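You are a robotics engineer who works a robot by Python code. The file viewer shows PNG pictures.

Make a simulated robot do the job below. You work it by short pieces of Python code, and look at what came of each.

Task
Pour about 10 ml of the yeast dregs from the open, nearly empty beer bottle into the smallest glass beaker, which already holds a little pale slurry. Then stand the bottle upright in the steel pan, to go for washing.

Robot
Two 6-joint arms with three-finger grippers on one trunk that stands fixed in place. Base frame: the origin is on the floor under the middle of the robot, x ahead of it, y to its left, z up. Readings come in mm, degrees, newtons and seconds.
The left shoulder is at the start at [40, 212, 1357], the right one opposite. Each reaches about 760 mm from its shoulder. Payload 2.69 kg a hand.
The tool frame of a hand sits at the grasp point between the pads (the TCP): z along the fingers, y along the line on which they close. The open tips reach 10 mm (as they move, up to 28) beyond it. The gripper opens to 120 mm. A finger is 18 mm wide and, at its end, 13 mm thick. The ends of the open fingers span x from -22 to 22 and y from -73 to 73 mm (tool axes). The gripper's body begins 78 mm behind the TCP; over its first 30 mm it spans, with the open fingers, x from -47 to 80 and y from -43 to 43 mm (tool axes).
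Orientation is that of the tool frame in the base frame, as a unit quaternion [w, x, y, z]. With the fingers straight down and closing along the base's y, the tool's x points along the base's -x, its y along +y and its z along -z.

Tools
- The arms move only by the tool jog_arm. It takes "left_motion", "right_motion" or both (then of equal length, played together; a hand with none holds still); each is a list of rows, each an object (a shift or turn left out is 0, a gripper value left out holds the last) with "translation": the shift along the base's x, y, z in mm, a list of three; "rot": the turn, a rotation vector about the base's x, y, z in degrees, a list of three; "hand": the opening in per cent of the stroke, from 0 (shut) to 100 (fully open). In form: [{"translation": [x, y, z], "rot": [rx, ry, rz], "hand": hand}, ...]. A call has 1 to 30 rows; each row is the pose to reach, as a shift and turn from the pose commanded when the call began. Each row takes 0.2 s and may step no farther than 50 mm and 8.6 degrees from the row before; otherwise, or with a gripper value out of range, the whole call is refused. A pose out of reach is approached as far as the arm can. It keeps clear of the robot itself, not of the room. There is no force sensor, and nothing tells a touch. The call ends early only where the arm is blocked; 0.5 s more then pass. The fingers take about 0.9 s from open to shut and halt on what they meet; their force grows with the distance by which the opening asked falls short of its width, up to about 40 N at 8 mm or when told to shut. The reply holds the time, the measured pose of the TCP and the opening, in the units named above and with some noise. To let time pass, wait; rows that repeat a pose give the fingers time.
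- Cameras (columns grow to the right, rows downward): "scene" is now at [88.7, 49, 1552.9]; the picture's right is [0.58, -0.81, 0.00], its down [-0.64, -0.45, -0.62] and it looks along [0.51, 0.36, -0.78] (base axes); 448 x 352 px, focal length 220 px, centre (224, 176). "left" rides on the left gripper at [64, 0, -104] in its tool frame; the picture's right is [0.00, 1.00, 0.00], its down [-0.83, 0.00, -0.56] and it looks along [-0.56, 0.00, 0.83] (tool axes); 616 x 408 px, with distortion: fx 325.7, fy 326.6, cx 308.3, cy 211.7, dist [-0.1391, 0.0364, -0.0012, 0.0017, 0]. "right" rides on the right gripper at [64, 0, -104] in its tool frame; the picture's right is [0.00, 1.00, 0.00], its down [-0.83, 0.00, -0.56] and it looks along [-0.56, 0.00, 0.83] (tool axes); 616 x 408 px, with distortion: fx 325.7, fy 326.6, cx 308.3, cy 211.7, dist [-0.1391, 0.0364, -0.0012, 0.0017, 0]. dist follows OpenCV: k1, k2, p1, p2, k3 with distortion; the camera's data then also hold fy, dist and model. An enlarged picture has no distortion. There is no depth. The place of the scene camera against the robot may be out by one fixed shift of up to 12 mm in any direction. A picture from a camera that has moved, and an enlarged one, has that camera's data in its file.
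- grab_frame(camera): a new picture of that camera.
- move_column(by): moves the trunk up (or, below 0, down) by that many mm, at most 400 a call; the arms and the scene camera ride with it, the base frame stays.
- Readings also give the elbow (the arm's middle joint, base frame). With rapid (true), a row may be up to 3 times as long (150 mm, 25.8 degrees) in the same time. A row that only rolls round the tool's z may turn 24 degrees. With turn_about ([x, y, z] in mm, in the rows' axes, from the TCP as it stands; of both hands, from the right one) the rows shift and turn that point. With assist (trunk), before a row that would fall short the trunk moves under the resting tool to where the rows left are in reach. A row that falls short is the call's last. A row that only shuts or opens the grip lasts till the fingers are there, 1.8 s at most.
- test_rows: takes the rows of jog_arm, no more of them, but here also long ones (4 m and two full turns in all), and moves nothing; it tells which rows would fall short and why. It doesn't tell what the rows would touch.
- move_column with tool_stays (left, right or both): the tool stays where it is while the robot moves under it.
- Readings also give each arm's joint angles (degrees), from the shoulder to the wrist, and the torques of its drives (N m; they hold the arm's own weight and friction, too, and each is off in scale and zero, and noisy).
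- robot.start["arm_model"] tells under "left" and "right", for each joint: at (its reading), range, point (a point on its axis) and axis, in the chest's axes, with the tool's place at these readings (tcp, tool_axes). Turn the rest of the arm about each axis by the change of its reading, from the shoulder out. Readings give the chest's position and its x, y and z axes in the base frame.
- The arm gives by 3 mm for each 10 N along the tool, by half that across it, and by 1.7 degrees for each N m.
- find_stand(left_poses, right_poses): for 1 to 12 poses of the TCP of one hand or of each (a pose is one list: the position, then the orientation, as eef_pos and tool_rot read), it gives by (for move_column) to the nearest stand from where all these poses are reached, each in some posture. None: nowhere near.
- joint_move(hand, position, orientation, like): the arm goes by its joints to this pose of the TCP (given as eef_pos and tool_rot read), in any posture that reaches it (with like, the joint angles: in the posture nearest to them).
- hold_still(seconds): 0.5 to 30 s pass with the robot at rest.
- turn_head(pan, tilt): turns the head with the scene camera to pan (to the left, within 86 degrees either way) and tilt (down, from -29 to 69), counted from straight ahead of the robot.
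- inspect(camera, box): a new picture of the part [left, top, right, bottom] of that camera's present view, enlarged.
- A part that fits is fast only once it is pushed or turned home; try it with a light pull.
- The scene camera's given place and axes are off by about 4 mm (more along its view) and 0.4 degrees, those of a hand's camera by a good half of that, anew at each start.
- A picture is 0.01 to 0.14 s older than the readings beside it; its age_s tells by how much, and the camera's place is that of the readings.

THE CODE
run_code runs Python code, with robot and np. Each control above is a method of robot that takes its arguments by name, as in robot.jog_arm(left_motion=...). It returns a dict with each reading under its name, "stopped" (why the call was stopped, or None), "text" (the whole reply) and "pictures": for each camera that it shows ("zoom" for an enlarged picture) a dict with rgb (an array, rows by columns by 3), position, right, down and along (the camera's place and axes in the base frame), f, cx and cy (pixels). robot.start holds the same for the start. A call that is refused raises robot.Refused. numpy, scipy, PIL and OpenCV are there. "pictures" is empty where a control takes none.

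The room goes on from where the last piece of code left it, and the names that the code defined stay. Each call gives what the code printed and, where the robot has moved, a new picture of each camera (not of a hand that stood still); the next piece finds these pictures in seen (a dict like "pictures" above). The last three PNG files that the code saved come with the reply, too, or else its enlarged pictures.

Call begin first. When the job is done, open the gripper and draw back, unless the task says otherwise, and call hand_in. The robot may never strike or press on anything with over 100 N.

Request:
begin()

```text
The code runs in /workdir/runs/start0.
clock: 0.0
left_eef_pos: [315.7, 452.5, 1338.7]
left_tool_rot: [0.0, 0.0, 1.0, 0.0]
left_grip_width: 120.0
left_joint angles: [-2.4, 131.6, 0.0, 90.0, 131.6, -87.6, 0.0]
left_joint torques: [5.77, 9.91, -0.47, -3.98, -0.06, -0.06, 0.05]
left_elbow: [74.7, 428.5, 1550.8]
right_eef_pos: [553.1, -210.8, 1137.1]
right_tool_rot: [0.0, 0.0, 1.0, 0.0]
right_grip_width: 120.1
right_joint angles: [69.5, 0.0, 0.0, 45.6, 0.0, -115.2, 0.0]
right_joint torques: [16.83, -0.4, 0.66, 5.57, 0.22, -0.04, 0.13]
right_elbow: [323.2, -209.6, 1280.2]
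trunk travel left (down, up): [-484.0, 14.0]
chest position: [-0.0, -0.6, 1358.0]
chest axes: [[1.0, 0.0, -0.0002], [0.0, 1.0, -0.0002], [0.0002, 0.0002, 1.0]]
head pan, tilt: [35.5, 51.4]
at 0 s; pictures: scene, right, left
```

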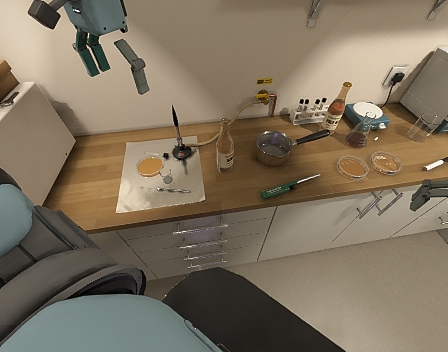

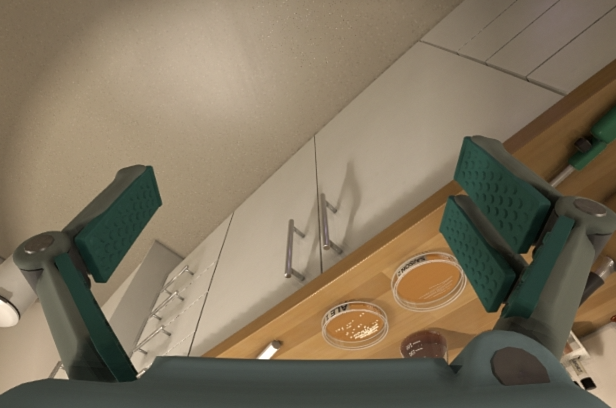

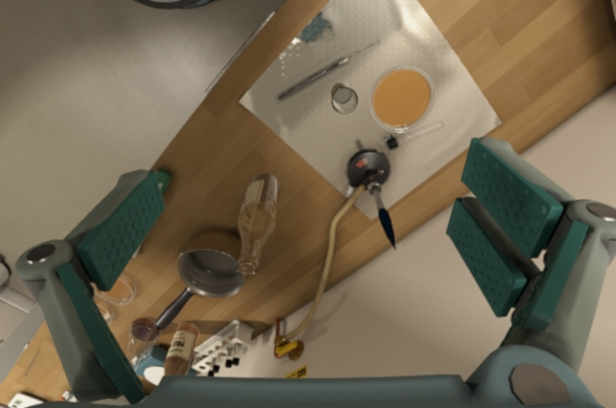

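```python
import json
print({k:(v if k!='pictures' else None) for k,v in robot.start.items() if k not in('text',)})
for k,p in robot.start['pictures'].items():
    print(k,{a:b for a,b in p.items() if a!='rgb'})
from PIL import Image
def save(p,name):
    Image.fromarray(np.asarray(p['rgb']).astype(np.uint8)).save(name)
Z={}
for n,b in dict(a=[110,90,260,220],b=[200,70,350,200],c=[320,60,448,190]).items():
    r=robot.inspect(camera='scene',box=b); Z[n]=r['pictures']['zoom']; save(Z[n],f'z_{n}.png')
    print({a:b for a,b in Z[n].items() if a!='rgb'}, Z[n]['rgb'].shape)
```

```text
{'stopped': None, 'clock': 0.0, 'left_eef_pos': [315.7, 452.5, 1338.7], 'left_tool_rot': [0.0, 0.0, 1.0, 0.0], 'left_grip_width': 120.0, 'left_joint angles': [-2.4, 131.6, 0.0, 90.0, 131.6, -87.6, 0.0], 'left_joint torques': [5.77, 9.91, -0.47, -3.98, -0.06, -0.06, 0.05], 'left_elbow': [74.7, 428.5, 1550.8], 'right_eef_pos': [553.1, -210.8, 1137.1], 'right_tool_rot': [0.0, 0.0, 1.0, 0.0], 'right_grip_width': 120.1, 'right_joint angles': [69.5, 0.0, 0.0, 45.6, 0.0, -115.2, 0.0], 'right_joint torques': [16.83, -0.4, 0.66, 5.57, 0.22, -0.04, 0.13], 'right_elbow': [323.2, -209.6, 1280.2], 'trunk travel left (down, up)': [-484.0, 14.0], 'chest position': [-0.0, -0.6, 1358.0], 'chest axes': [[1.0, 0.0, -0.0002], [0.0, 1.0, -0.0002], [0.0002, 0.0002, 1.0]], 'head pan, tilt': [35.5, 51.4], 'pictures': None, 'arm_model': {'left': {'at': [-2.39, 131.61, 0.0, 89.97, 131.6, -87.63, -0.03], 'range': [[-66.0, 170.0], [-23.0, 147.0], [0.0, 0.0], [2.0, 144.0], [-164.0, 164.0], [-115.0, 115.0], [-172.0, 172.0]], 'point': [[39.7, 147.1, 0.1], [39.7, 211.8, 0.1], [42.2, 277.6, 58.5], [75.5, 431.0, 193.5], [152.6, 451.7, 208.8], [314.9, 451.8, 202.1], [314.9, 451.8, 147.1]], 'axis': [[0.0, -1.0, -0.0002], [0.9991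, 0.0, -0.0414], [0.0, 0.0, 0.0], [-0.031, 0.6641, -0.747], [-0.9992, -0.0004, 0.0411], [0.0004, -1.0, -0.0002], [-0.0004, -0.0002, 1.0]], 'slides': [False, False, False, False, False, False, False], 'tcp': [315.0, 451.8, -18.3], 'tool_axes': [[-1.0, 0.0, -0.0004], [0.0, 1.0, 0.0002], [0.0004, 0.0002, -1.0]]}, 'right': {'at': [69.52, 0.01, 0.0, 45.62, 0.01, -115.17, 0.03], 'range': [[-66.0, 170.0], [-23.0, 147.0], [0.0, 0.0], [2.0, 144.0], [-164.0, 164.0], [-115.0, 115.0], [-172.0, 172.0]], 'point': [[39.7, -147.6, 0.1], [39.7, -212.3, 0.1], [122.1, -212.3, -30.7], [324.1, -212.3, -76.5], [405.0, -212.3, -69.1], [552.1, -212.3, 0.0], [552.1, -212.3, -55.0]], 'axis': [[0.0, -1.0, -0.0002], [-0.3497, 0.0002, -0.9369], [0.0, 0.0, 0.0], [-0.0001, -1.0, -0.0001], [0.9052, -0.0001, 0.425], [0.0, -1.0, -0.0004], [-0.0003, 0.0004, -1.0]], 'slides': [False, False, False, False, False, False, False], 'tcp': [552.0, -212.3, -220.4], 'tool_axes': [[-1.0, 0.0004, 0.0003], [0.0004, 1.0, 0.0004], [-0.0003, 0.0004, -1.0]]}}}
scene {'position': array([  88.7,   49. , 1552.9]), 'right': array([ 0.5801, -0.8145,  0.    ]), 'down': array([-0.6363, -0.4532, -0.6242]), 'along': array([ 0.5085,  0.3621, -0.7812]), 'f': 219.9, 'cx': 224.0, 'cy': 176.0, 'age_s': 0.082}
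right {'position': array([ 489.3, -212.9, 1240.2]), 'right': array([-5.e-03,  1.e+00, -7.e-04]), 'down': array([0.8317, 0.0044, 0.5551]), 'along': array([ 0.5551,  0.0022, -0.8317]), 'f': 325.7, 'cx': 308.3, 'cy': 211.7, 'fy': 326.6, 'dist': array([-0.1391,  0.0364, -0.0012,  0.0017,  0.    ]), 'model': 'radial', 'age_s': 0.076}
left {'position': array([ 250.7,  451.5, 1442.2]), 'right': array([ 5.3e-03,  1.0e+00, -7.0e-04]), 'down': array([ 0.8313, -0.004 ,  0.5557]), 'along': array([ 0.5557, -0.0036, -0.8313]), 'f': 325.7, 'cx': 308.3, 'cy': 211.7, 'fy': 326.6, 'dist': array([-0.1391,  0.0364, -0.0012,  0.0017,  0.    ]), 'model': 'radial', 'age_s': 0.101}
{'position': array([  88.7,   49. , 1552.9]), 'right': array([ 0.5801, -0.8145,  0.    ]), 'down': array([-0.6363, -0.4532, -0.6242]), 'along': array([ 0.5085,  0.3621, -0.7812]), 'f': 595.3, 'cx': 329.6, 'cy': 232.9, 'age_s': 0.082} (352, 448, 3)
{'position': array([  88.7,   49. , 1552.9]), 'right': array([ 0.5801, -0.8145,  0.    ]), 'down': array([-0.6363, -0.4532, -0.6242]), 'along': array([ 0.5085,  0.3621, -0.7812]), 'f': 595.3, 'cx': 85.9, 'cy': 287.0, 'age_s': 0.082} (352, 448, 3)
{'position': array([  88.7,   49. , 1552.9]), 'right': array([ 0.5801, -0.8145,  0.    ]), 'down': array([-0.6363, -0.4532, -0.6242]), 'along': array([ 0.5085,  0.3621, -0.7812]), 'f': 595.3, 'cx': -158.5, 'cy': 314.1, 'age_s': 0.082} (352, 448, 3)
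at 0 s; pictures: z_a.png, z_b.png, z_c.png
```

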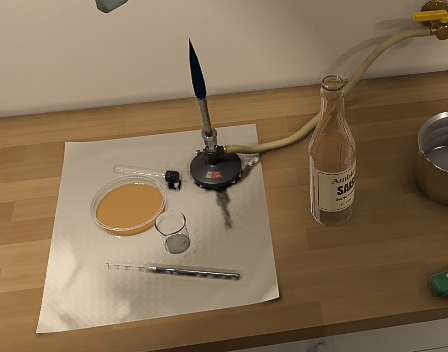

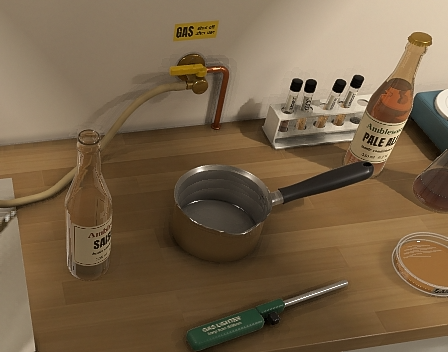

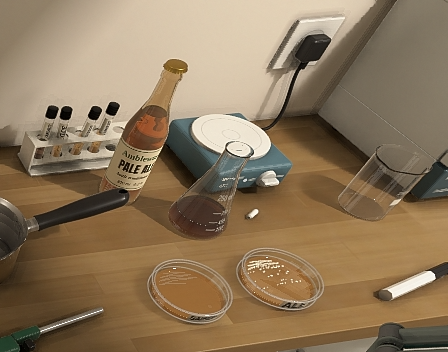

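```python
Z['sb']=robot.inspect(camera='scene',box=[145,150,195,190])['pictures']['zoom']
Z['lb']=robot.inspect(camera='left',box=[295,60,405,135])['pictures']['zoom']
Z['lbo']=robot.inspect(camera='left',box=[160,160,340,300])['pictures']['zoom']
for n in ['sb','lb','lbo']:
    save(Z[n],f'z_{n}.png'); print({a:b for a,b in Z[n].items() if a!='rgb'}, Z[n]['rgb'].shape)
```

```text
{'position': array([  88.7,   49. , 1552.9]), 'right': array([ 0.5801, -0.8145,  0.    ]), 'down': array([-0.6363, -0.4532, -0.6242]), 'along': array([ 0.5085,  0.3621, -0.7812]), 'f': 1934.7, 'cx': 699.2, 'cy': 228.8, 'age_s': 0.082} (352, 448, 3)
{'position': array([ 250.7,  451.5, 1442.2]), 'right': array([ 5.3e-03,  1.0e+00, -7.0e-04]), 'down': array([ 0.8313, -0.004 ,  0.5557]), 'along': array([ 0.5557, -0.0036, -0.8313]), 'f': 1663.8, 'cx': 86.5, 'cy': 804.2, 'age_s': 0.101} (411, 616, 3)
{'position': array([ 250.7,  451.5, 1442.2]), 'right': array([ 5.3e-03,  1.0e+00, -7.0e-04]), 'down': array([ 0.8313, -0.004 ,  0.5557]), 'along': array([ 0.5557, -0.0036, -0.8313]), 'f': 920.7, 'cx': 481.5, 'cy': 150.5, 'age_s': 0.101} (411, 616, 3)
at 0 s; pictures: z_sb.png, z_lb.png, z_lbo.png
```

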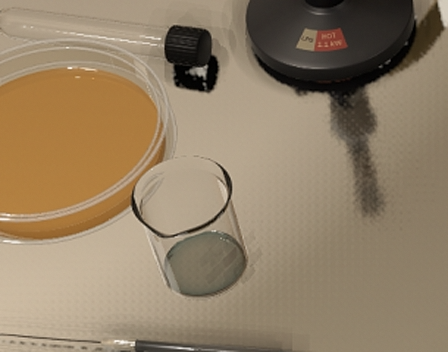

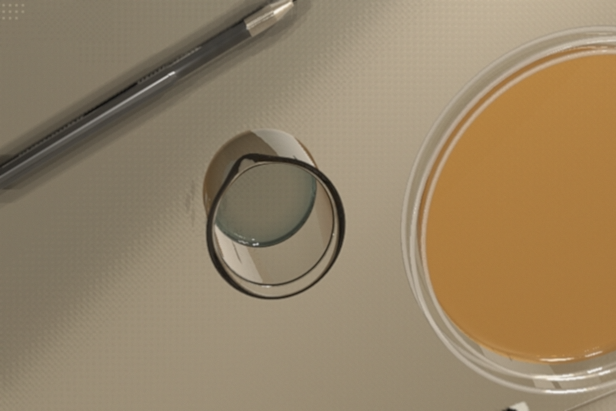

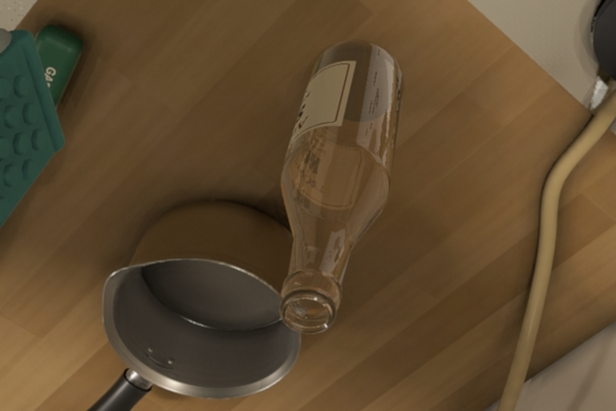

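```python
import cv2
from scipy.spatial.transform import Rotation as R
from scipy.optimize import least_squares
np.set_printoptions(precision=2,suppress=True,linewidth=150)
def ray(p,u,v):
    fy=p.get('fy',p['f'])
    x=(u-p['cx'])/p['f']; y=(v-p['cy'])/fy
    if p.get('dist') is not None:
        K=np.array([[p['f'],0,p['cx']],[0,fy,p['cy']],[0,0,1]])
        x,y=cv2.undistortPoints(np.array([[[u,v]]],float),K,np.array(p['dist'],float))[0,0]
    d=np.array(p['right'])*x+np.array(p['down'])*y+np.array(p['along'])
    return np.array(p['position'],float),d/np.linalg.norm(d)
def tri(*obs):
    A=np.zeros((3,3));b=np.zeros(3);rs=[ray(*o) for o in obs]
    for o,d in rs:
        M=np.eye(3)-np.outer(d,d);A+=M;b+=M@o
    X=np.linalg.solve(A,b)
    return X,np.array([np.linalg.norm(np.cross(X-o,d)) for o,d in rs])
def onz(p,u,v,z):
    o,d=ray(p,u,v);return o+d*(z-o[2])/d[2]
def proj(p,X):
    X=np.atleast_2d(np.array(X,float))-p['position']
    z=X@p['along'];x=X@p['right']/z;y=X@p['down']/z
    if p.get('dist') is not None:
        k1,k2,p1,p2,k3=p['dist'];r2=x*x+y*y;c=1+k1*r2+k2*r2*r2+k3*r2**3
        x,y=x*c+2*p1*x*y+p2*(r2+2*x*x),y*c+p1*(r2+2*y*y)+2*p2*x*y
    return np.stack([p['cx']+p['f']*x,p['cy']+p.get('fy',p['f'])*y],1)
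S0=robot.start['pictures']['scene'];L0=robot.start['pictures']['left'];R0=robot.start['pictures']['right']
print('beaker rim',tri((Z['sb'],182,194),(Z['lb'],276,229)))
print('beaker bottom',tri((Z['sb'],207,266),(Z['lb'],261,187)))
print('bottle mouth',tri((Z['a'],333,82),(Z['lbo'],308,311)))
print('foil corner',tri((Z['a'],279,297),(L0,238,100)))
print('foil corner',tri((Z['a'],65,142),(L0,501,122)))
print('foil corner',tri((Z['a'],256,124),(L0,372,221)))
print('flame tip',tri((Z['a'],190,38),(L0,395,250)))
print('burner top',tri((Z['a'],202,98),(L0,382,208)))
print('pan rim c',tri((Z['b'],222,197),(Z['lbo'],203,328)))
print('pan handle start',tri((Z['b'],277,197),(Z['lbo'],138,380)))
print('pan handle end',tri((Z['b'],370,170),(L0,158,327)))
```

```text
beaker rim (array([375.68, 505.63, 954.36]), array([3.24, 3.24]))
beaker bottom (array([375.86, 505.41, 906.41]), array([2.92, 2.92]))
bottle mouth (array([ 546.7 ,  369.86, 1130.23]), array([0.9, 0.9]))
foil corner (array([384.93, 336.98, 913.62]), array([1.76, 1.76]))
foil corner (array([413.89, 780.33, 919.81]), array([4.2, 4.2]))
foil corner (array([627.92, 578.04, 907.28]), array([2.97, 2.97]))
flame tip (array([ 511.17,  557.48, 1135.61]), array([1.66, 1.66]))
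burner top (array([ 510.21,  558.14, 1043.7 ]), array([0.78, 0.78]))
pan rim c (array([709.14, 254.36, 976.25]), array([0.95, 0.95]))
pan handle start (array([768.22, 193.74, 966.97]), array([3.14, 3.14]))
pan handle end (array([862.69, 102.  , 996.09]), array([2.46, 2.46]))
at 0 s; pictures: none, as the robot has not moved
```

```python
H={}
for n,(pan,tilt) in dict(r=(-20,35),l=(70,45),m=(38,45)).items():
    r=robot.turn_head(pan=pan,tilt=tilt)
    H[n]=robot.grab_frame(camera='scene')['pictures']['scene']
    Image.fromarray(H[n]['rgb']).resize((896,704),Image.LANCZOS).save(f'h_{n}.png')
    print({a:b for a,b in H[n].items() if a!='rgb'})
print(r['text'])
```

```text
{'position': array([ 113.4,  -33.3, 1579.2]), 'right': array([-0.34, -0.94,  0.  ]), 'down': array([-0.54,  0.2 , -0.82]), 'along': array([ 0.77, -0.28, -0.57]), 'f': 219.9, 'cx': 224.0, 'cy': 176.0, 'age_s': 0.07}
{'position': array([  51.6,   85.5, 1562.7]), 'right': array([ 0.94, -0.34, -0.  ]), 'down': array([-0.24, -0.66, -0.71]), 'along': array([ 0.24,  0.66, -0.71]), 'f': 219.9, 'cx': 224.0, 'cy': 176.0, 'age_s': 0.093}
{'position': array([  91.9,   56.1, 1562.7]), 'right': array([ 0.61, -0.79,  0.  ]), 'down': array([-0.56, -0.43, -0.71]), 'along': array([ 0.56,  0.43, -0.71]), 'f': 219.9, 'cx': 224.0, 'cy': 176.0, 'age_s': 0.067}
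clock: 5.1
left_eef_pos: [315.7, 452.5, 1338.7]
left_tool_rot: [0.0, 0.0, 1.0, 0.0]
left_grip_width: 120.0
left_joint angles: [-2.4, 131.6, 0.0, 90.0, 131.6, -87.6, 0.0]
left_joint torques: [5.84, 10.12, -0.42, -4.05, -0.03, -0.04, 0.04]
left_elbow: [74.7, 428.5, 1550.8]
right_eef_pos: [553.1, -210.8, 1137.1]
right_tool_rot: [0.0, 0.0, 1.0, 0.0]
right_grip_width: 120.1
right_joint angles: [69.5, 0.0, 0.0, 45.6, 0.0, -115.2, 0.0]
right_joint torques: [16.59, -0.16, 0.22, 5.69, 0.22, -0.1, 0.1]
right_elbow: [323.2, -209.6, 1280.2]
trunk travel left (down, up): [-484.0, 14.0]
chest position: [-0.1, -0.5, 1358.0]
chest axes: [[1.0, 0.0, -0.0002], [0.0, 1.0, -0.0002], [0.0002, 0.0002, 1.0]]
head pan, tilt: [37.9, 45.0]
at 5 s; pictures: scene, h_r.png, h_l.png, h_m.png
```

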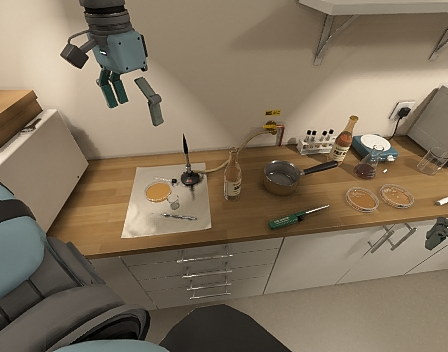

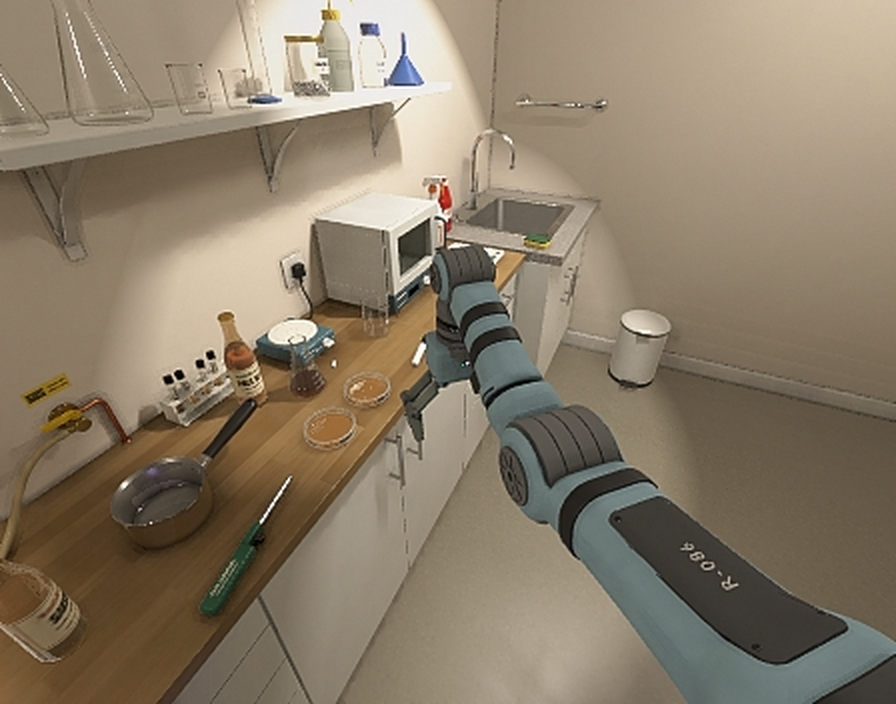

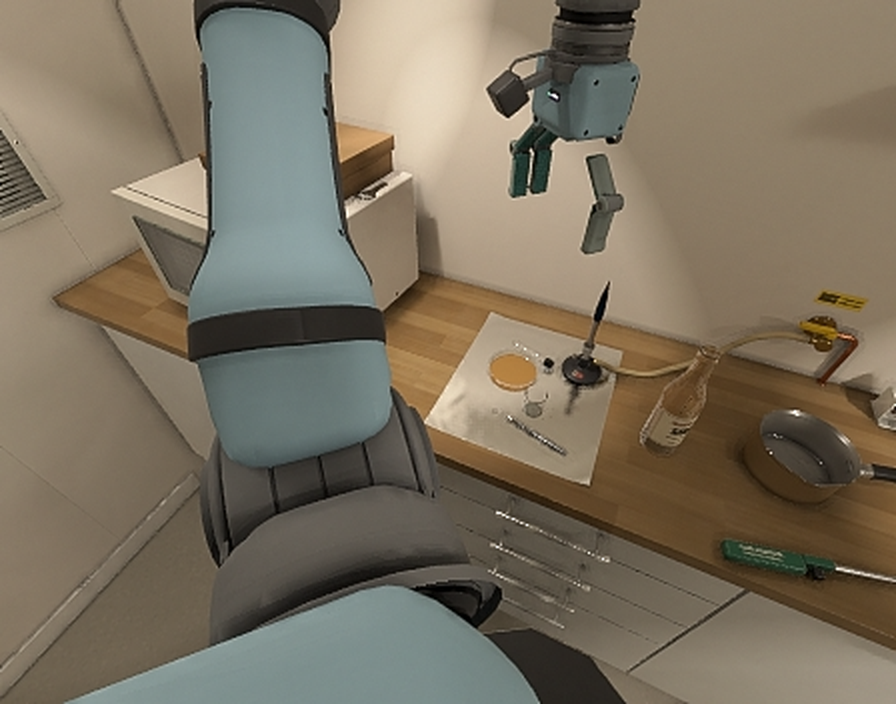

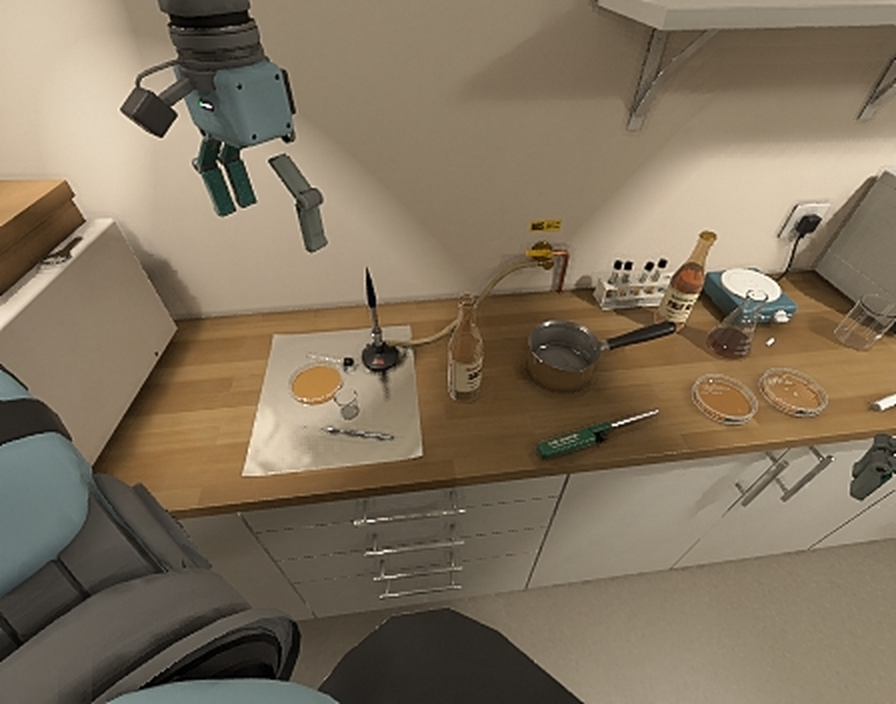

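```python
AM=robot.start['arm_model']
def fk(side,q,chest=(0,-0.5,1358.)):
    m=AM[side];Rm=np.eye(3);t=np.zeros(3);pts=[]
    for i in range(7):
        p=np.array(m['point'][i]);a=np.array(m['axis'][i])
        pts.append(Rm@p+t)
        if np.linalg.norm(a)<.5: continue
        Ri=R.from_rotvec(a/np.linalg.norm(a)*np.radians(q[i]-m['at'][i])).as_matrix()
        t=Rm@(p-Ri@p)+t;Rm=Rm@Ri
    c=np.array(chest)
    return Rm@np.array(m['tcp'])+t+c, Rm@np.array(m['tool_axes']).T, np.array(pts)+c
IDX=[0,1,3,4,5,6]
def ik(side,p,Rt,q0=None,cz=1358.,n=25,seed=0):
    m=AM[side];rg=np.array(m['range'])[IDX];rng=np.random.default_rng(seed);sols=[]
    def full(x):
        q=np.zeros(7);q[IDX]=x;return q
    def f(x):
        P,Rr,_=fk(side,full(x),(0,-.5,cz))
        return np.r_[P-p,300*R.from_matrix(Rr@Rt.T).as_rotvec()]
    starts=[np.clip(np.array(q0)[IDX],rg[:,0]+.01,rg[:,1]-.01)] if q0 is not None else [rng.uniform(rg[:,0],rg[:,1]) for _ in range(n)]
    for s in starts:
        o=least_squares(f,s,bounds=(rg[:,0],rg[:,1]),max_nfev=60)
        if q0 is not None: return full(o.x),np.linalg.norm(o.fun)
        if np.linalg.norm(o.fun)<1 and not any(np.abs(full(o.x)-k).max()<2 for k in sols): sols.append(full(o.x))
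    return sols
print(fk('left',robot.start['left_joint angles']))
m=H['m']
ZB=905
e1=onz(m,178/2,512/2,ZB);e2=onz(m,850/2,434/2,ZB);print(e1,e2)
U=(e2-e1);U/=np.linalg.norm(U);W=np.array([-U[1],U[0],0]);print(U,W,np.degrees(np.arctan2(W[1],W[0])))
def uw(X): X=np.array(X,float);return np.array([X@U,X@W,X[2]])
def xy(u,w,z): return U*u+W*w+np.array([0,0,z])
print('edge',uw(e1),uw(e2))
for n,(a,b) in dict(wall=(300,313),boxback=(176,325),boxfront=(95,462),petri=(316,386),loopR=(394,437),loopL=(325,429),lighter=(540,452),lighterR=(658,411),burner=(380,359),bottle=(464,392),pan=(563,370)).items():
    print(n,uw(onz(m,a/2,b/2,ZB)))
for n,X in dict(beaker=[375.7,505.6,954],bottle=[546.7,369.9,1130],flame=[511,558,1136],pan=[709,254,976],shL=[40,212,1357],shR=[40,-212,1357],cam=m['position']).items(): print(n,uw(X))
```

```text
(array([ 315.04,  451.2 , 1339.53]), array([[-1., -0.,  0.],
       [-0.,  1.,  0.],
       [-0.,  0., -1.]]), array([[  39.7 ,  146.6 , 1358.1 ],
       [  39.7 ,  211.3 , 1358.1 ],
       [  42.21,  277.11, 1416.49],
       [  75.53,  430.53, 1551.46],
       [ 152.65,  451.21, 1566.71],
       [ 314.94,  451.24, 1559.93],
       [ 314.94,  451.23, 1504.93]]))
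[ 76.71 575.07 905.  ] [ 888.43 -231.95  905.  ]
[ 0.71 -0.71 -0.  ] [0.71 0.71 0.  ] 45.16607826304725
edge [-351.06  461.9   905.  ] [793.57 461.9  905.  ]
wall [-216.11  927.68  905.  ]
boxback [-488.71  919.97  905.  ]
boxfront [-517.09  571.43  905.  ]
petri [-160.45  696.33  905.  ]
loopR [-13.26 557.98 905.  ]
loopL [-135.79  590.75  905.  ]
lighter [235.13 495.54 905.  ]
lighterR [477.52 553.6  905.  ]
burner [-34.5  754.74 905.  ]
bottle [125.51 644.61 905.  ]
pan [333.89 676.59 905.  ]
beaker [-90.05 623.44 954.  ]
bottle [ 126.89  647.77 1130.  ]
flame [ -31.04  755.99 1136.  ]
pan [323.71 680.01 976.  ]
shL [-121.11  178.54 1357.  ]
shR [ 177.84 -122.14 1357.  ]
cam [  25.62  104.58 1562.7 ]
at 5 s; pictures: none, as the robot has not moved
```

```python
UP=np.array([0,0,1.])
def hdir(yaw): return np.array([np.cos(np.radians(yaw)),np.sin(np.radians(yaw)),0])
def toolR(yaw,pitch,camup=True):
    z=hdir(yaw)*np.cos(np.radians(pitch))-UP*np.sin(np.radians(pitch))
    x=UP*np.cos(np.radians(pitch))+hdir(yaw)*np.sin(np.radians(pitch))
    if not camup:x=-x
    return np.stack([x,np.cross(z,x),z],1)
def rot(ax,deg): return R.from_rotvec(np.array(ax)/np.linalg.norm(ax)*np.radians(deg)).as_matrix()
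def show(side,p,Rt,cz,tag):
    s=ik(side,p,Rt,cz=cz,n=12)
    print(tag,cz,len(s))
    for q in s:
        _,_,pts=fk(side,q,(0,-.5,cz));print('    ',q.round(),'elbow',uw(pts[3]).round(),'wrist',uw(pts[5]).round())
for cz in (1358,1258):
    show('left',np.array([547,370,1000.]),toolR(30,15),cz,'grasp')
    show('left',np.array([709,254,1003.]),toolR(10,15),cz,'pan')
    for sg in (1,-1):
        Rp=rot(W,100*sg)@toolR(45,15); Rp=rot(U,-30)@Rp
        show('left',xy(-90-sg*130,623,1000),Rp,cz,f'pour{sg}')
```

```text
grasp 1358 2
     [  11.    8.    0.   80.  -51.  -33. -118.] elbow [ -91.  267. 1079.] wrist [  71.  443. 1057.]
     [ 11.   8.   0.  80. 129.  33.  62.] elbow [ -91.  267. 1079.] wrist [  71.  443. 1057.]
pan 1358 0
pour1 1358 1
     [-32.  56.   0. 106. 161.  68.  -3.] elbow [-337.  307. 1206.] wrist [-164.  434. 1098.]
pour-1 1358 2
     [ -3.  23.   0. 102. 161.  47. 156.] elbow [-193.  271. 1088.] wrist [ -16.  433. 1097.]
     [ -3.  23.   0. 102. -19. -47. -24.] elbow [-193.  271. 1088.] wrist [ -16.  433. 1097.]
grasp 1258 2
     [  13.   11.    0.  101.  -31.  -50. -141.] elbow [-93. 283. 984.] wrist [  71.  443. 1057.]
     [ 13.  11.   0. 101. 149.  50.  39.] elbow [-94. 283. 984.] wrist [  71.  443. 1057.]
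pan 1258 2
     [  43.    1.    0.   54.  -23.  -23. -155.] elbow [  32.  335. 1061.] wrist [ 201.  506. 1060.]
     [ 43.   1.   0.  54. 157.  23.  25.] elbow [  32.  335. 1061.] wrist [ 201.  506. 1060.]
pour1 1258 0
pour-1 1258 1
     [  2.  32.   0. 119.  -7. -69. -28.] elbow [-207.  314. 1012.] wrist [ -16.  433. 1097.]
at 5 s; pictures: none, as the robot has not moved
```

```python
CAM=np.array([64,0,-104.])
def quat(Rt):
    q=R.from_matrix(Rt).as_quat();return [float(q[3]),float(q[0]),float(q[1]),float(q[2])]
def mat(q): return R.from_quat([q[1],q[2],q[3],q[0]]).as_matrix()
def campose(c,yaw,pitch,camup=False):
    Rt=toolR(yaw,pitch,camup);return np.array(c)-Rt@CAM,Rt
for cz in (1358,1310,1258):
  for c,yaw,pitch in [(xy(150,360,1020),55,38),(xy(100,400,990),75,38),(xy(60,400,985),70,40),(xy(120,480,985),90,40)]:
    p,Rt=campose(c,yaw,pitch);show('right',p,Rt,cz,f'{uw(c).round()} tcp {uw(p).round()}')
```

```text
[ 150.  360. 1020.] tcp [ 129.  480. 1006.] 1358 0
[100. 400. 990.] tcp [ 40. 505. 976.] 1358 0
[ 60. 400. 985.] tcp [  9. 510. 967.] 1358 0
[120. 480. 985.] tcp [ 35. 566. 967.] 1358 0
[ 150.  360. 1020.] tcp [ 129.  480. 1006.] 1310 0
[100. 400. 990.] tcp [ 40. 505. 976.] 1310 0
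[ 60. 400. 985.] tcp [  9. 510. 967.] 1310 0
[120. 480. 985.] tcp [ 35. 566. 967.] 1310 0
[ 150.  360. 1020.] tcp [ 129.  480. 1006.] 1258 0
[100. 400. 990.] tcp [ 40. 505. 976.] 1258 0
[ 60. 400. 985.] tcp [  9. 510. 967.] 1258 0
[120. 480. 985.] tcp [ 35. 566. 967.] 1258 0
at 5 s; pictures: none, as the robot has not moved
```

```python
BK=np.array([375.7,505.6,935.])
def bestcam(cz,zc,target,camup,seed=0,extra=None):
    rg=np.array(AM['right']['range'])[IDX].astype(float);rg[:,0]+=4;rg[:,1]-=4
    rng=np.random.default_rng(seed);out=[]
    def f(x):
        q=np.zeros(7);q[IDX]=x
        P,Rr,pts=fk('right',q,(0,-.5,cz));c=P+Rr@CAM;al=Rr@np.array([-.56,0,.83]);d=target-c;D=np.linalg.norm(d);d/=D
        ang=np.degrees(np.arccos(np.clip(al@d/np.linalg.norm(al),-1,1)))
        return np.array([D/30,max(0,ang-14)*3,(c[2]-zc)*.3,Rr[2,1]*30,max(0,Rr[2,0]*(-1 if camup else 1))*100])
    for i in range(10):
        o=least_squares(f,rng.uniform(rg[:,0],rg[:,1]),bounds=(rg[:,0],rg[:,1]),max_nfev=80)
        q=np.zeros(7);q[IDX]=o.x;out.append((o.cost,q))
    out.sort(key=lambda t:t[0]);c0,q=out[0]
    P,Rr,pts=fk('right',q,(0,-.5,cz));c=P+Rr@CAM
    print(cz,zc,camup,q.round(),'cam',uw(c).round(),'D',np.linalg.norm(target-c).round(),'tcp',uw(P).round(),'wrist',uw(pts[5]).round(),'elbow',uw(pts[3]).round(),'z',Rr[:,2])
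for cz in (1358,1280,1200):
    for cu in (False,True):
        bestcam(cz,1000,BK,cu)
```

```text
1358 1000 False [  56.  -19.    0.    8. -124.   71.   73.] cam [306. 352. 997.] D 484.0 tcp [ 205.  421. 1006.] wrist [ 367.  310. 1107.] elbow [ 285.  118. 1227.] z [-0.17  0.87 -0.46]
1358 1000 True [  25.  -19.    0.    9.  -79.   76. -151.] cam [ 172.  257. 1002.] D 455.0 tcp [105. 350. 960.] wrist [230. 174. 916.] elbow [ 212.   45. 1118.] z [0.16 0.97 0.2 ]
1280 1000 False [  66.  -19.    0.    7. -123.   79.   79.] cam [329. 374. 997.] D 492.0 tcp [ 224.  436. 1007.] wrist [ 393.  335. 1107.] elbow [ 299.  132. 1195.] z [-0.22  0.86 -0.46]
1280 1000 True [  40.  -19.    0.    7.  -85.   80. -134.] cam [ 230.  316. 1000.] D 448.0 tcp [147. 396. 958.] wrist [303. 246. 914.] elbow [ 253.   87. 1087.] z [-0.02  0.98  0.2 ]
1200 1000 False [ 77. -19.   0.   6.  59. -85. -95.] cam [343. 386. 998.] D 497.0 tcp [ 236.  445. 1007.] wrist [ 408.  351. 1108.] elbow [ 307.  139. 1162.] z [-0.25  0.85 -0.46]
1200 1000 True [  53.  -19.    0.    6.  -86.   84. -122.] cam [ 270.  354. 1000.] D 454.0 tcp [178. 423. 958.] wrist [350. 294. 913.] elbow [ 279.  112. 1053.] z [-0.14  0.97  0.2 ]
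at 5 s; pictures: none, as the robot has not moved
```

```python
ST=dict(robot.start);CZ=1358.
CMD={s:(np.array(robot.start[s+'_eef_pos'],float),mat(robot.start[s+'_tool_rot'])) for s in('left','right')}
def upd(r):
    global CZ
    for k,v in r.items():
        if k not in('pictures',):ST[k]=v
    if 'chest position' in r: CZ=r['chest position'][2]
    if r.get('stopped'):print('STOPPED',r['stopped'])
    return r
def meas(s): return np.array(ST[s+'_eef_pos'],float),mat(ST[s+'_tool_rot'])
def rep(s):
    p,Rt=meas(s);print(s,'t',ST['clock'],'pos',p,'uw',uw(p),'err',p-CMD[s][0],'rerr',np.degrees(R.from_matrix(Rt@CMD[s][1].T).as_rotvec()),'grip',ST[s+'_grip_width'],'q',ST[s+'_joint angles'],'cz',CZ)
def mkrows(s,poses,hand=None):
    p0,R0_=CMD[s];rows=[]
    for p,Rt in poses:
        d={'translation':[float(x) for x in p-p0],'rot':[float(x) for x in np.degrees(R.from_matrix(Rt@R0_.T).as_rotvec())]}
        if hand is not None:d['hand']=hand
        rows.append(d)
    return rows
def play(s,poses,hand=None):
    for i in range(0,len(poses),30):
        ch=poses[i:i+30]
        r=upd(robot.jog_arm(**{s+'_motion':mkrows(s,ch,hand)}))
        if r.get('stopped'):
            print(r['text']);CMD[s]=meas(s);raise RuntimeError('stopped')
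        CMD[s]=ch[-1]
    return r
def line(a,b,step=25,astep=5,smooth=True):
    (p0,Ra),(p1,Rb)=a,b;rv=R.from_matrix(Rb@Ra.T).as_rotvec()
    n=max(np.linalg.norm(p1-p0)/step,np.degrees(np.linalg.norm(rv))/astep,1)
    n=int(np.ceil(n*(1.57 if smooth and n>1 else 1)))
    ts=np.arange(1,n+1)/n
    if smooth: ts=(1-np.cos(np.pi*ts))/2
    return [(p0+(p1-p0)*t,R.from_rotvec(rv*t).as_matrix()@Ra) for t in ts]
def sim(s,poses,q=None,cz=None,every=3):
    q=np.array(ST[s+'_joint angles']) if q is None else q;cz=cz or CZ
    for i,(p,Rt) in enumerate(poses):
        q,e=ik(s,p,Rt,q,cz)
        if i%every==0 or i==len(poses)-1 or e>1:
            pts=fk(s,q,(0,-.5,cz))[2];print(i,q.round(),'e%.1f'%e,'tcp',uw(p).round(),'wr',uw(pts[5]).round(),'el',uw(pts[3]).round())
    return q
def test(s,poses):
    k=max(1,int(np.ceil(len(poses)/30)));ps=poses[::-1][::k][::-1]
    print(robot.test_rows(**{s+'_motion':mkrows(s,ps)})['text'])
def goto(s,p,Rt=None,step=25,astep=5,hand=None):
    Rt=CMD[s][1] if Rt is None else Rt
    r=play(s,line(CMD[s],(np.array(p,float),Rt),step,astep),hand);rep(s);return r
qg=np.array([56,-17,0,14,56,-74,-107.])
Pg,Rg,_=fk('right',qg);print(uw(Pg),uw(Pg+Rg@CAM),Rg)
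RMON=campose(xy(318,345,1005),100,28)
print(ik('right',*RMON,qg))
path=line(CMD['right'],RMON,30,6)
sim('right',path);test('right',path)
```

```text
[ 233.64  424.54 1021.25] [ 334.03  355.61 1012.29] [[ 0.14 -0.98 -0.13]
 [-0.44 -0.18  0.88]
 [-0.89 -0.06 -0.46]]
(array([ 47.31, -18.29,   0.  ,  29.57,  50.74, -79.31, -97.27]), np.float64(6.7042085039186015e-12))
0 [  70.   -0.    0.   45.    0. -115.    0.] e0.0 tcp [ 540.  241. 1137.] wr [ 540.  240. 1357.] el [ 379.   79. 1281.]
2 [  68.   -1.    0.   48.    1. -115.   -1.] e2.1 tcp [ 533.  245. 1134.] wr [ 535.  240. 1354.] el [ 376.   79. 1274.]
3 [  67.   -1.    0.   50.    2. -115.   -2.] e4.0 tcp [ 527.  248. 1132.] wr [ 531.  240. 1351.] el [ 373.   78. 1268.]
4 [  65.   -1.    0.   53.    3. -115.   -3.] e6.0 tcp [ 519.  252. 1129.] wr [ 526.  239. 1347.] el [ 370.   78. 1260.]
5 [  63.   -2.    0.   56.    5. -115.   -5.] e7.6 tcp [ 510.  257. 1125.] wr [ 519.  238. 1341.] el [ 365.   77. 1250.]
6 [  61.   -2.    0.   60.    7. -115.   -6.] e8.6 tcp [ 499.  263. 1121.] wr [ 511.  235. 1335.] el [ 360.   76. 1238.]
7 [  58.   -3.    0.   64.    9. -115.   -8.] e8.6 tcp [ 488.  269. 1117.] wr [ 502.  232. 1329.] el [ 353.   74. 1226.]
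8 [  55.   -4.    0.   69.   11. -115.  -10.] e7.1 tcp [ 474.  276. 1111.] wr [ 491.  228. 1321.] el [ 345.   71. 1212.]
9 [  52.   -5.    0.   73.   13. -115.  -12.] e4.0 tcp [ 460.  284. 1106.] wr [ 480.  223. 1314.] el [ 336.   69. 1200.]
12 [  44.   -8.    0.   81.   20. -111.  -22.] e0.0 tcp [ 413.  310. 1088.] wr [ 452.  217. 1284.] el [ 309.   62. 1169.]
15 [  38.  -11.    0.   81.   27. -104.  -35.] e0.0 tcp [ 363.  337. 1068.] wr [ 430.  222. 1244.] el [ 282.   57. 1150.]
18 [ 36. -14.   0.  75.  34. -97. -51.] e0.0 tcp [ 314.  363. 1050.] wr [ 413.  237. 1201.] el [ 263.   59. 1142.]
21 [ 36. -16.   0.  63.  40. -91. -68.] e0.0 tcp [ 272.  386. 1033.] wr [ 398.  261. 1163.] el [ 255.   68. 1147.]
24 [ 40. -17.   0.  48.  45. -85. -83.] e0.0 tcp [ 240.  403. 1021.] wr [ 386.  284. 1135.] el [ 259.   82. 1163.]
27 [ 46. -18.   0.  34.  50. -81. -94.] e0.0 tcp [ 222.  413. 1014.] wr [ 379.  300. 1119.] el [ 268.   96. 1183.]
29 [ 47. -18.   0.  30.  51. -79. -97.] e0.0 tcp [ 218.  415. 1013.] wr [ 377.  303. 1116.] el [ 272.  100. 1190.]
right hand would fall short: row 4, 5, 6, 7, 8, 9, 10, 11, 12, 22, 23, 24, 25, 26, 27, 28, 29, 30 (row 4: joint 5 at its end (1 is at the shoulder); short by 9.0 mm and 2.0 degrees; another posture of the arm reaches the last pose; with assist the robot looks for a place from which the rows are in reach)
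at 5 s; pictures: scene
```

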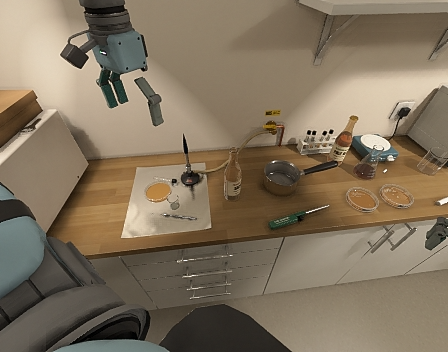

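```python
def jpath(s,qs,cz=None,dq=4.):
    cz=cz or CZ;out=[];q0=np.array(ST[s+'_joint angles'])
    for q1 in qs:
        q1=np.array(q1,float);n=int(np.ceil(np.abs(q1-q0).max()/dq))
        for t in np.arange(1,n+1)/n:
            out.append(fk(s,q0+(q1-q0)*t,(0,-.5,cz))[:2])
        q0=q1
    return out
for qg in ([47.3,-18.3,0,29.6,50.7,-79.3,-97.3],[50,-14,0,25,52,-80,-100],[54,-10,0,20,55,-82,-102]):
    path=jpath('right',[qg]);print(len(path),uw(path[-1][0]),uw(path[-1][0]+path[-1][1]@CAM),path[-1][1][:,2]);test('right',path)
```

```text
25 [ 218.43  415.22 1012.63] [ 318.09  345.06 1005.03] [-0.15  0.87 -0.47]
every row is in reach
25 [ 256.52  398.12 1001.7 ] [355.39 326.51 998.53] [-0.14  0.85 -0.5 ]
every row is in reach
26 [ 291.39  384.69 1010.62] [ 389.5   312.06 1006.98] [-0.14  0.86 -0.5 ]
every row is in reach
at 5 s; pictures: scene
```

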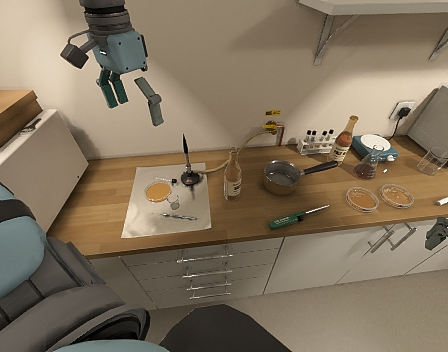

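```python
path=jpath('right',[[47.3,-18.3,0,29.6,50.7,-79.3,-97.3]])
print([uw(p).round() for p,_ in path[::4]])
r=play('right',path);rep('right');rep('left')
```

```text
[array([ 531.,  248., 1127.]), array([ 486.,  287., 1089.]), array([ 434.,  321., 1058.]), array([ 378.,  351., 1036.]), array([ 322.,  376., 1021.]), array([ 268.,  397., 1014.]), array([ 218.,  415., 1013.])]
right t 10.4 pos [ 447.9  138.6 1013.3] uw [ 219.91  414.08 1013.3 ] err [ 0.25 -1.85  0.67] rerr [-0.1  -0.47 -0.02] grip 120.1 q [45.6, -18.1, 0.0, 33.7, 49.9, -81.0, -96.0] cz 1358.0
left t 10.4 pos [ 316.5  453.1 1339.2] uw [ -95.01  544.47 1339.2 ] err [0.8 0.6 0.5] rerr [0. 0. 0.] grip 120.0 q [-2.5, 131.6, 0.0, 89.9, 131.6, -87.6, -0.1] cz 1358.0
at 10 s; pictures: scene, right
```

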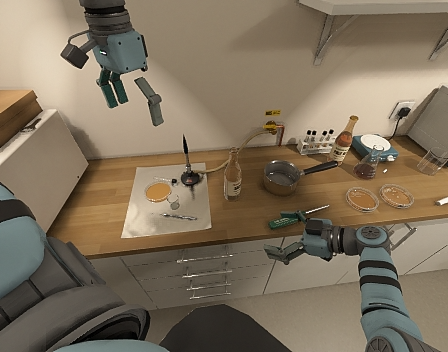

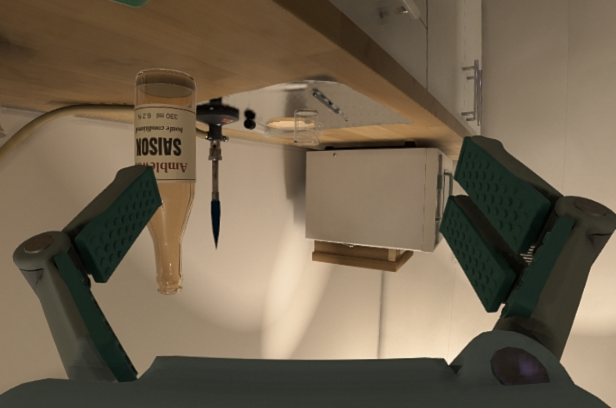

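```python
def flip(p):
    p=dict(p);h,w=p['rgb'].shape[:2]
    p['rgb']=p['rgb'][::-1,::-1].copy();p['right']=-p['right'];p['down']=-p['down'];p['cx']=w-p['cx'];p['cy']=h-p['cy'];return p
def grab(cam): return robot.grab_frame(camera=cam)['pictures'][cam]
def zoom(cam,X,mag=6,name=None,ref=None,up=1):
    ref=ref or grab(cam);h,w=ref['rgb'].shape[:2];u,v=proj(ref,X)[0]
    bw,bh=w/mag/2,h/mag/2;u=np.clip(u,bw,w-bw);v=np.clip(v,bh,h-bh)
    p=robot.inspect(camera=cam,box=[int(round(u-bw)),int(round(v-bh)),int(round(u+bw)),int(round(v+bh))])['pictures']['zoom']
    if p['down'][2]>0.3:p=flip(p)
    if name:
        im=Image.fromarray(p['rgb'])
        if up!=1: im=im.resize((im.width*up,im.height*up),Image.BICUBIC)
        im.save(name+'.png');Z[name]=p
    return p
ref=grab('right')
zoom('right',BK,6,'rb0',ref,2);zoom('right',[547,370,935],4,'rbo0',ref,2);zoom('right',[547,370,1020],1.6,'rbo1',ref,2)
for n in('rb0','rbo0','rbo1'):print({a:b for a,b in Z[n].items() if a!='rgb'}, Z[n]['rgb'].shape)
```

```text
{'position': array([ 468.4,   16.1, 1005.8]), 'right': array([0.98, 0.17, 0.01]), 'down': array([-0.01,  0.1 , -1.  ]), 'along': array([-0.17,  0.98,  0.1 ]), 'f': 1910.2, 'cx': 332.6, 'cy': -255.10000000000002, 'age_s': 0.083} (411, 616, 3)
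{'position': array([ 468.4,   16.1, 1005.8]), 'right': array([0.98, 0.17, 0.01]), 'down': array([-0.01,  0.1 , -1.  ]), 'along': array([-0.17,  0.98,  0.1 ]), 'f': 1154.9, 'cx': -201.29999999999995, 'cy': -175.60000000000002, 'age_s': 0.083} (411, 616, 3)
{'position': array([ 468.4,   16.1, 1005.8]), 'right': array([0.98, 0.17, 0.01]), 'down': array([-0.01,  0.1 , -1.  ]), 'along': array([-0.17,  0.98,  0.1 ]), 'f': 459.4, 'cx': 114.10000000000002, 'cy': 177.1, 'age_s': 0.083} (411, 616, 3)
at 10 s; pictures: rb0.png, rbo0.png, rbo1.png
```

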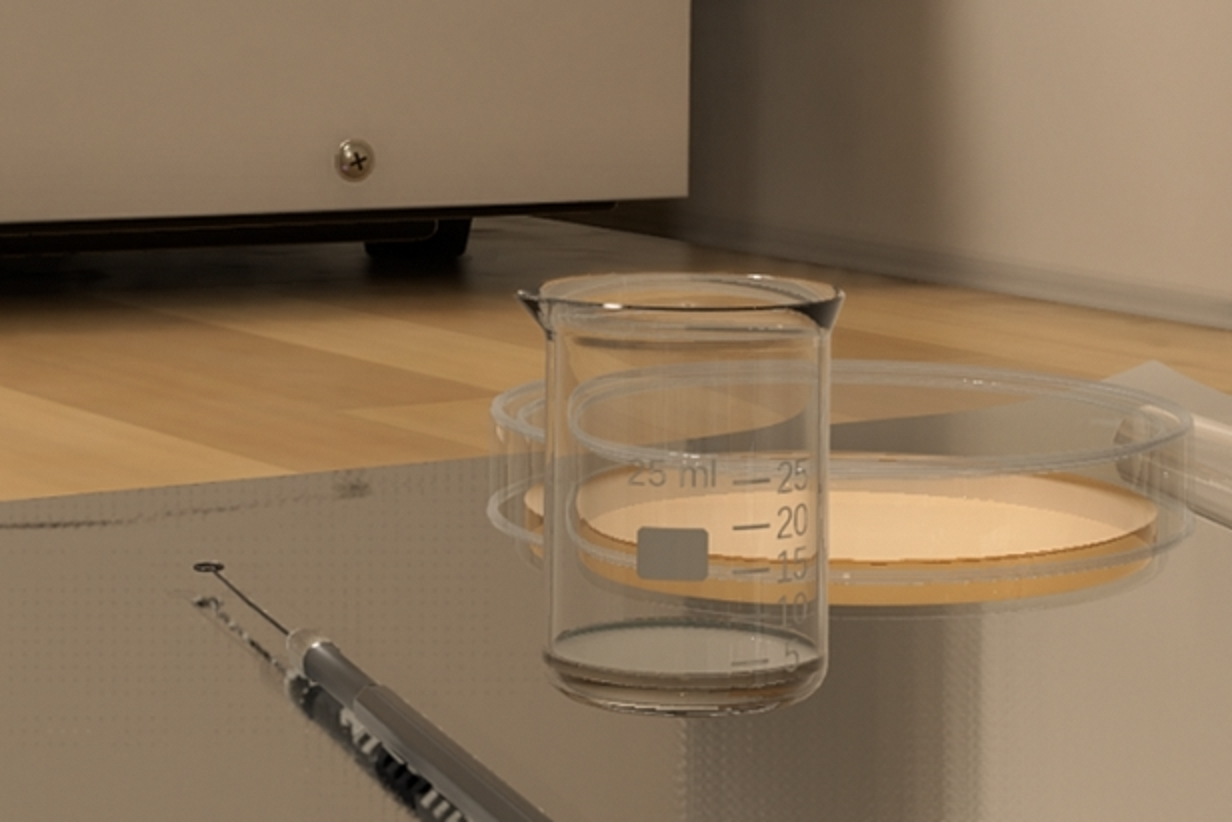

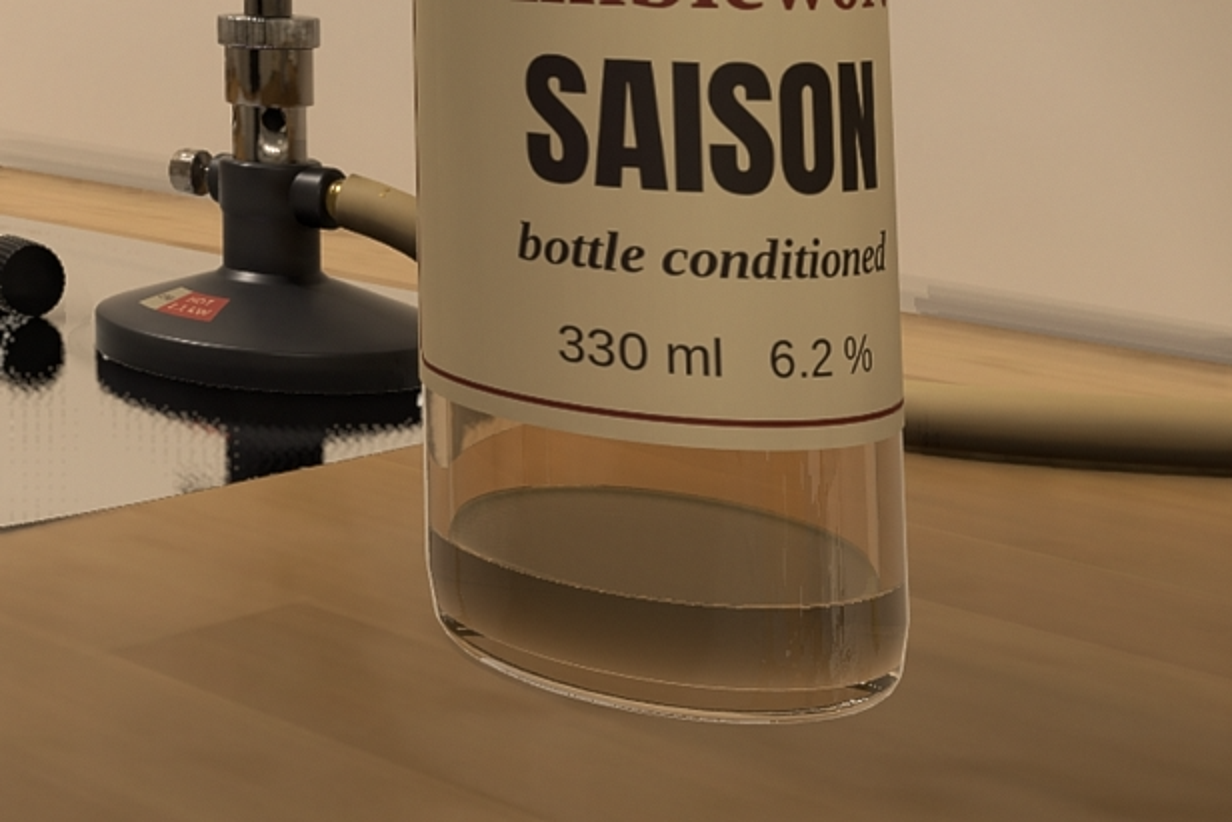

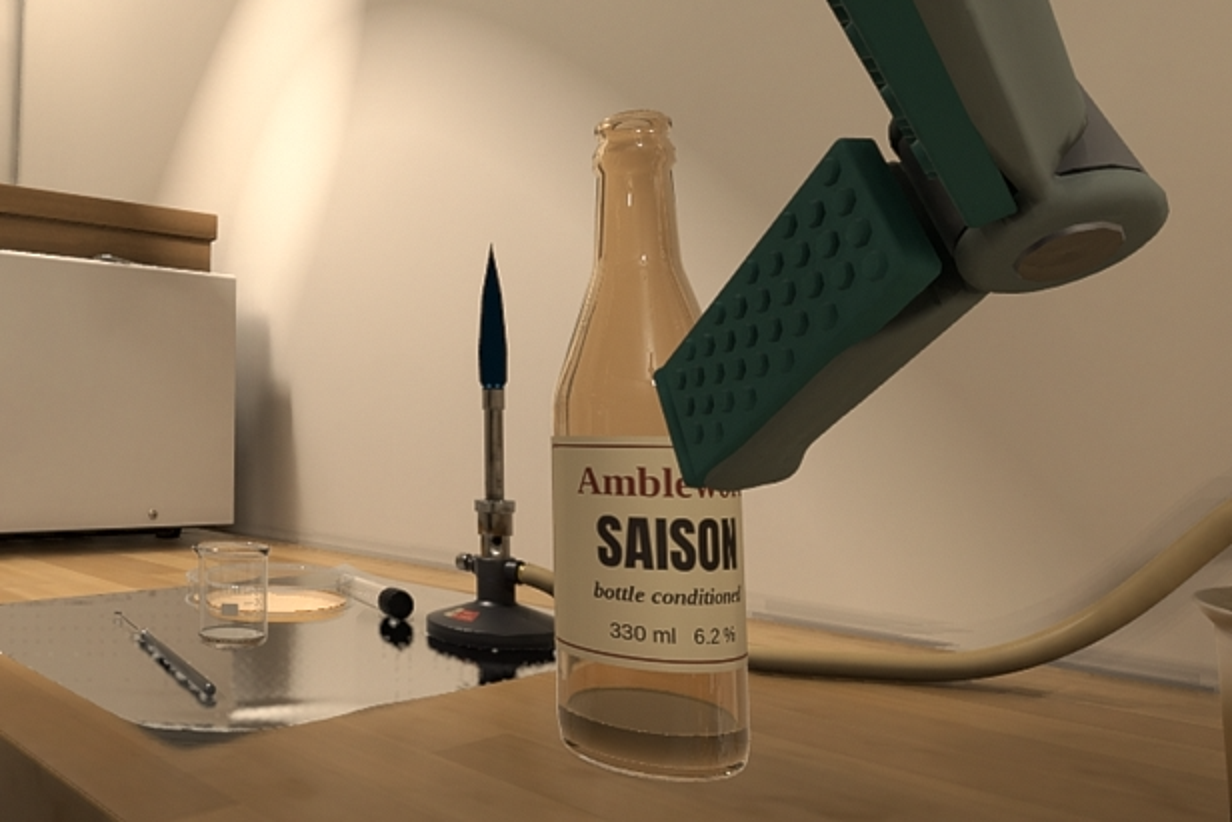

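```python
pose=campose(xy(330,340,1025),76,32)
path=line(CMD['right'],pose,20,4);sim('right',path,every=4);test('right',path)
```

```text
0 [ 47. -18.   0.  31.  50. -79. -96.] e0.0 tcp [ 220.  416. 1013.] wr [ 377.  302. 1117.] el [ 270.   99. 1188.]
4 [ 40. -19.   0.  47.  45. -76. -84.] e0.0 tcp [ 243.  430. 1018.] wr [ 373.  290. 1129.] el [ 252.   85. 1163.]
8 [ 36. -20.   0.  55.  38. -71. -73.] e0.0 tcp [ 266.  444. 1024.] wr [ 364.  284. 1140.] el [ 237.   80. 1153.]
9 [ 36. -21.   0.  56.  38. -71. -73.] e0.0 tcp [ 267.  445. 1024.] wr [ 363.  284. 1141.] el [ 236.   80. 1153.]
right hand would fall short: row 2, 3, 4, 5, 6, 7, 8, 9, 10 (row 2: the arm would meet the robot's body; short by 4.0 mm and 2.0 degrees; the last pose is in reach with the trunk moved by -350.0 mm; with assist the robot looks for a place from which the rows are in reach)
at 10 s; pictures: scene
```

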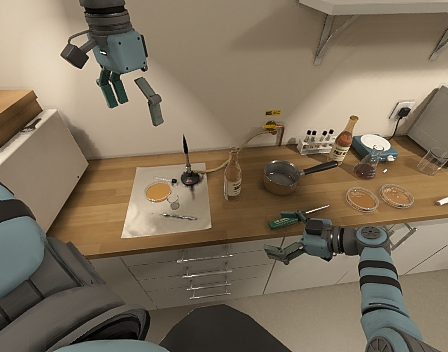

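```python
pose=campose(xy(400,330,1025),82,32)
path=line(CMD['right'],pose,20,4);sim('right',path,every=4);
t=robot.test_rows(right_motion=mkrows('right',path))['text'];print(t)
if 'every row' in t:
    play('right',path);rep('right')
    ref=grab('right')
    zoom('right',[547,370,1075],3.2,'rbo2',ref,2);zoom('right',[547,370,960],3.2,'rbo3',ref,2);zoom('right',[709,254,950],2,'rp0',ref,2);zoom('right',BK,6,None,ref,2)
```

```text
0 [ 47. -18.   0.  30.  51. -79. -97.] e0.0 tcp [ 222.  416. 1013.] wr [ 379.  302. 1117.] el [ 272.   99. 1189.]
4 [ 47. -14.   0.  35.  51. -76. -90.] e0.0 tcp [ 282.  423. 1019.] wr [ 415.  287. 1131.] el [ 290.   89. 1186.]
8 [ 49. -11.   0.  34.  51. -72. -86.] e0.0 tcp [ 327.  428. 1024.] wr [ 439.  278. 1141.] el [ 305.   85. 1192.]
every row is in reach
right t 12.7 pos [ 533.    71.1 1022.5] uw [ 327.85  426.21 1022.5 ] err [-0.32 -1.82 -1.66] rerr [-0.03  0.08  0.17] grip 120.1 q [49.1, -11.3, 0.0, 34.8, 50.6, -72.6, -85.4] cz 1358.0
at 13 s; pictures: scene, right, rbo2.png, rbo3.png, rp0.png
```

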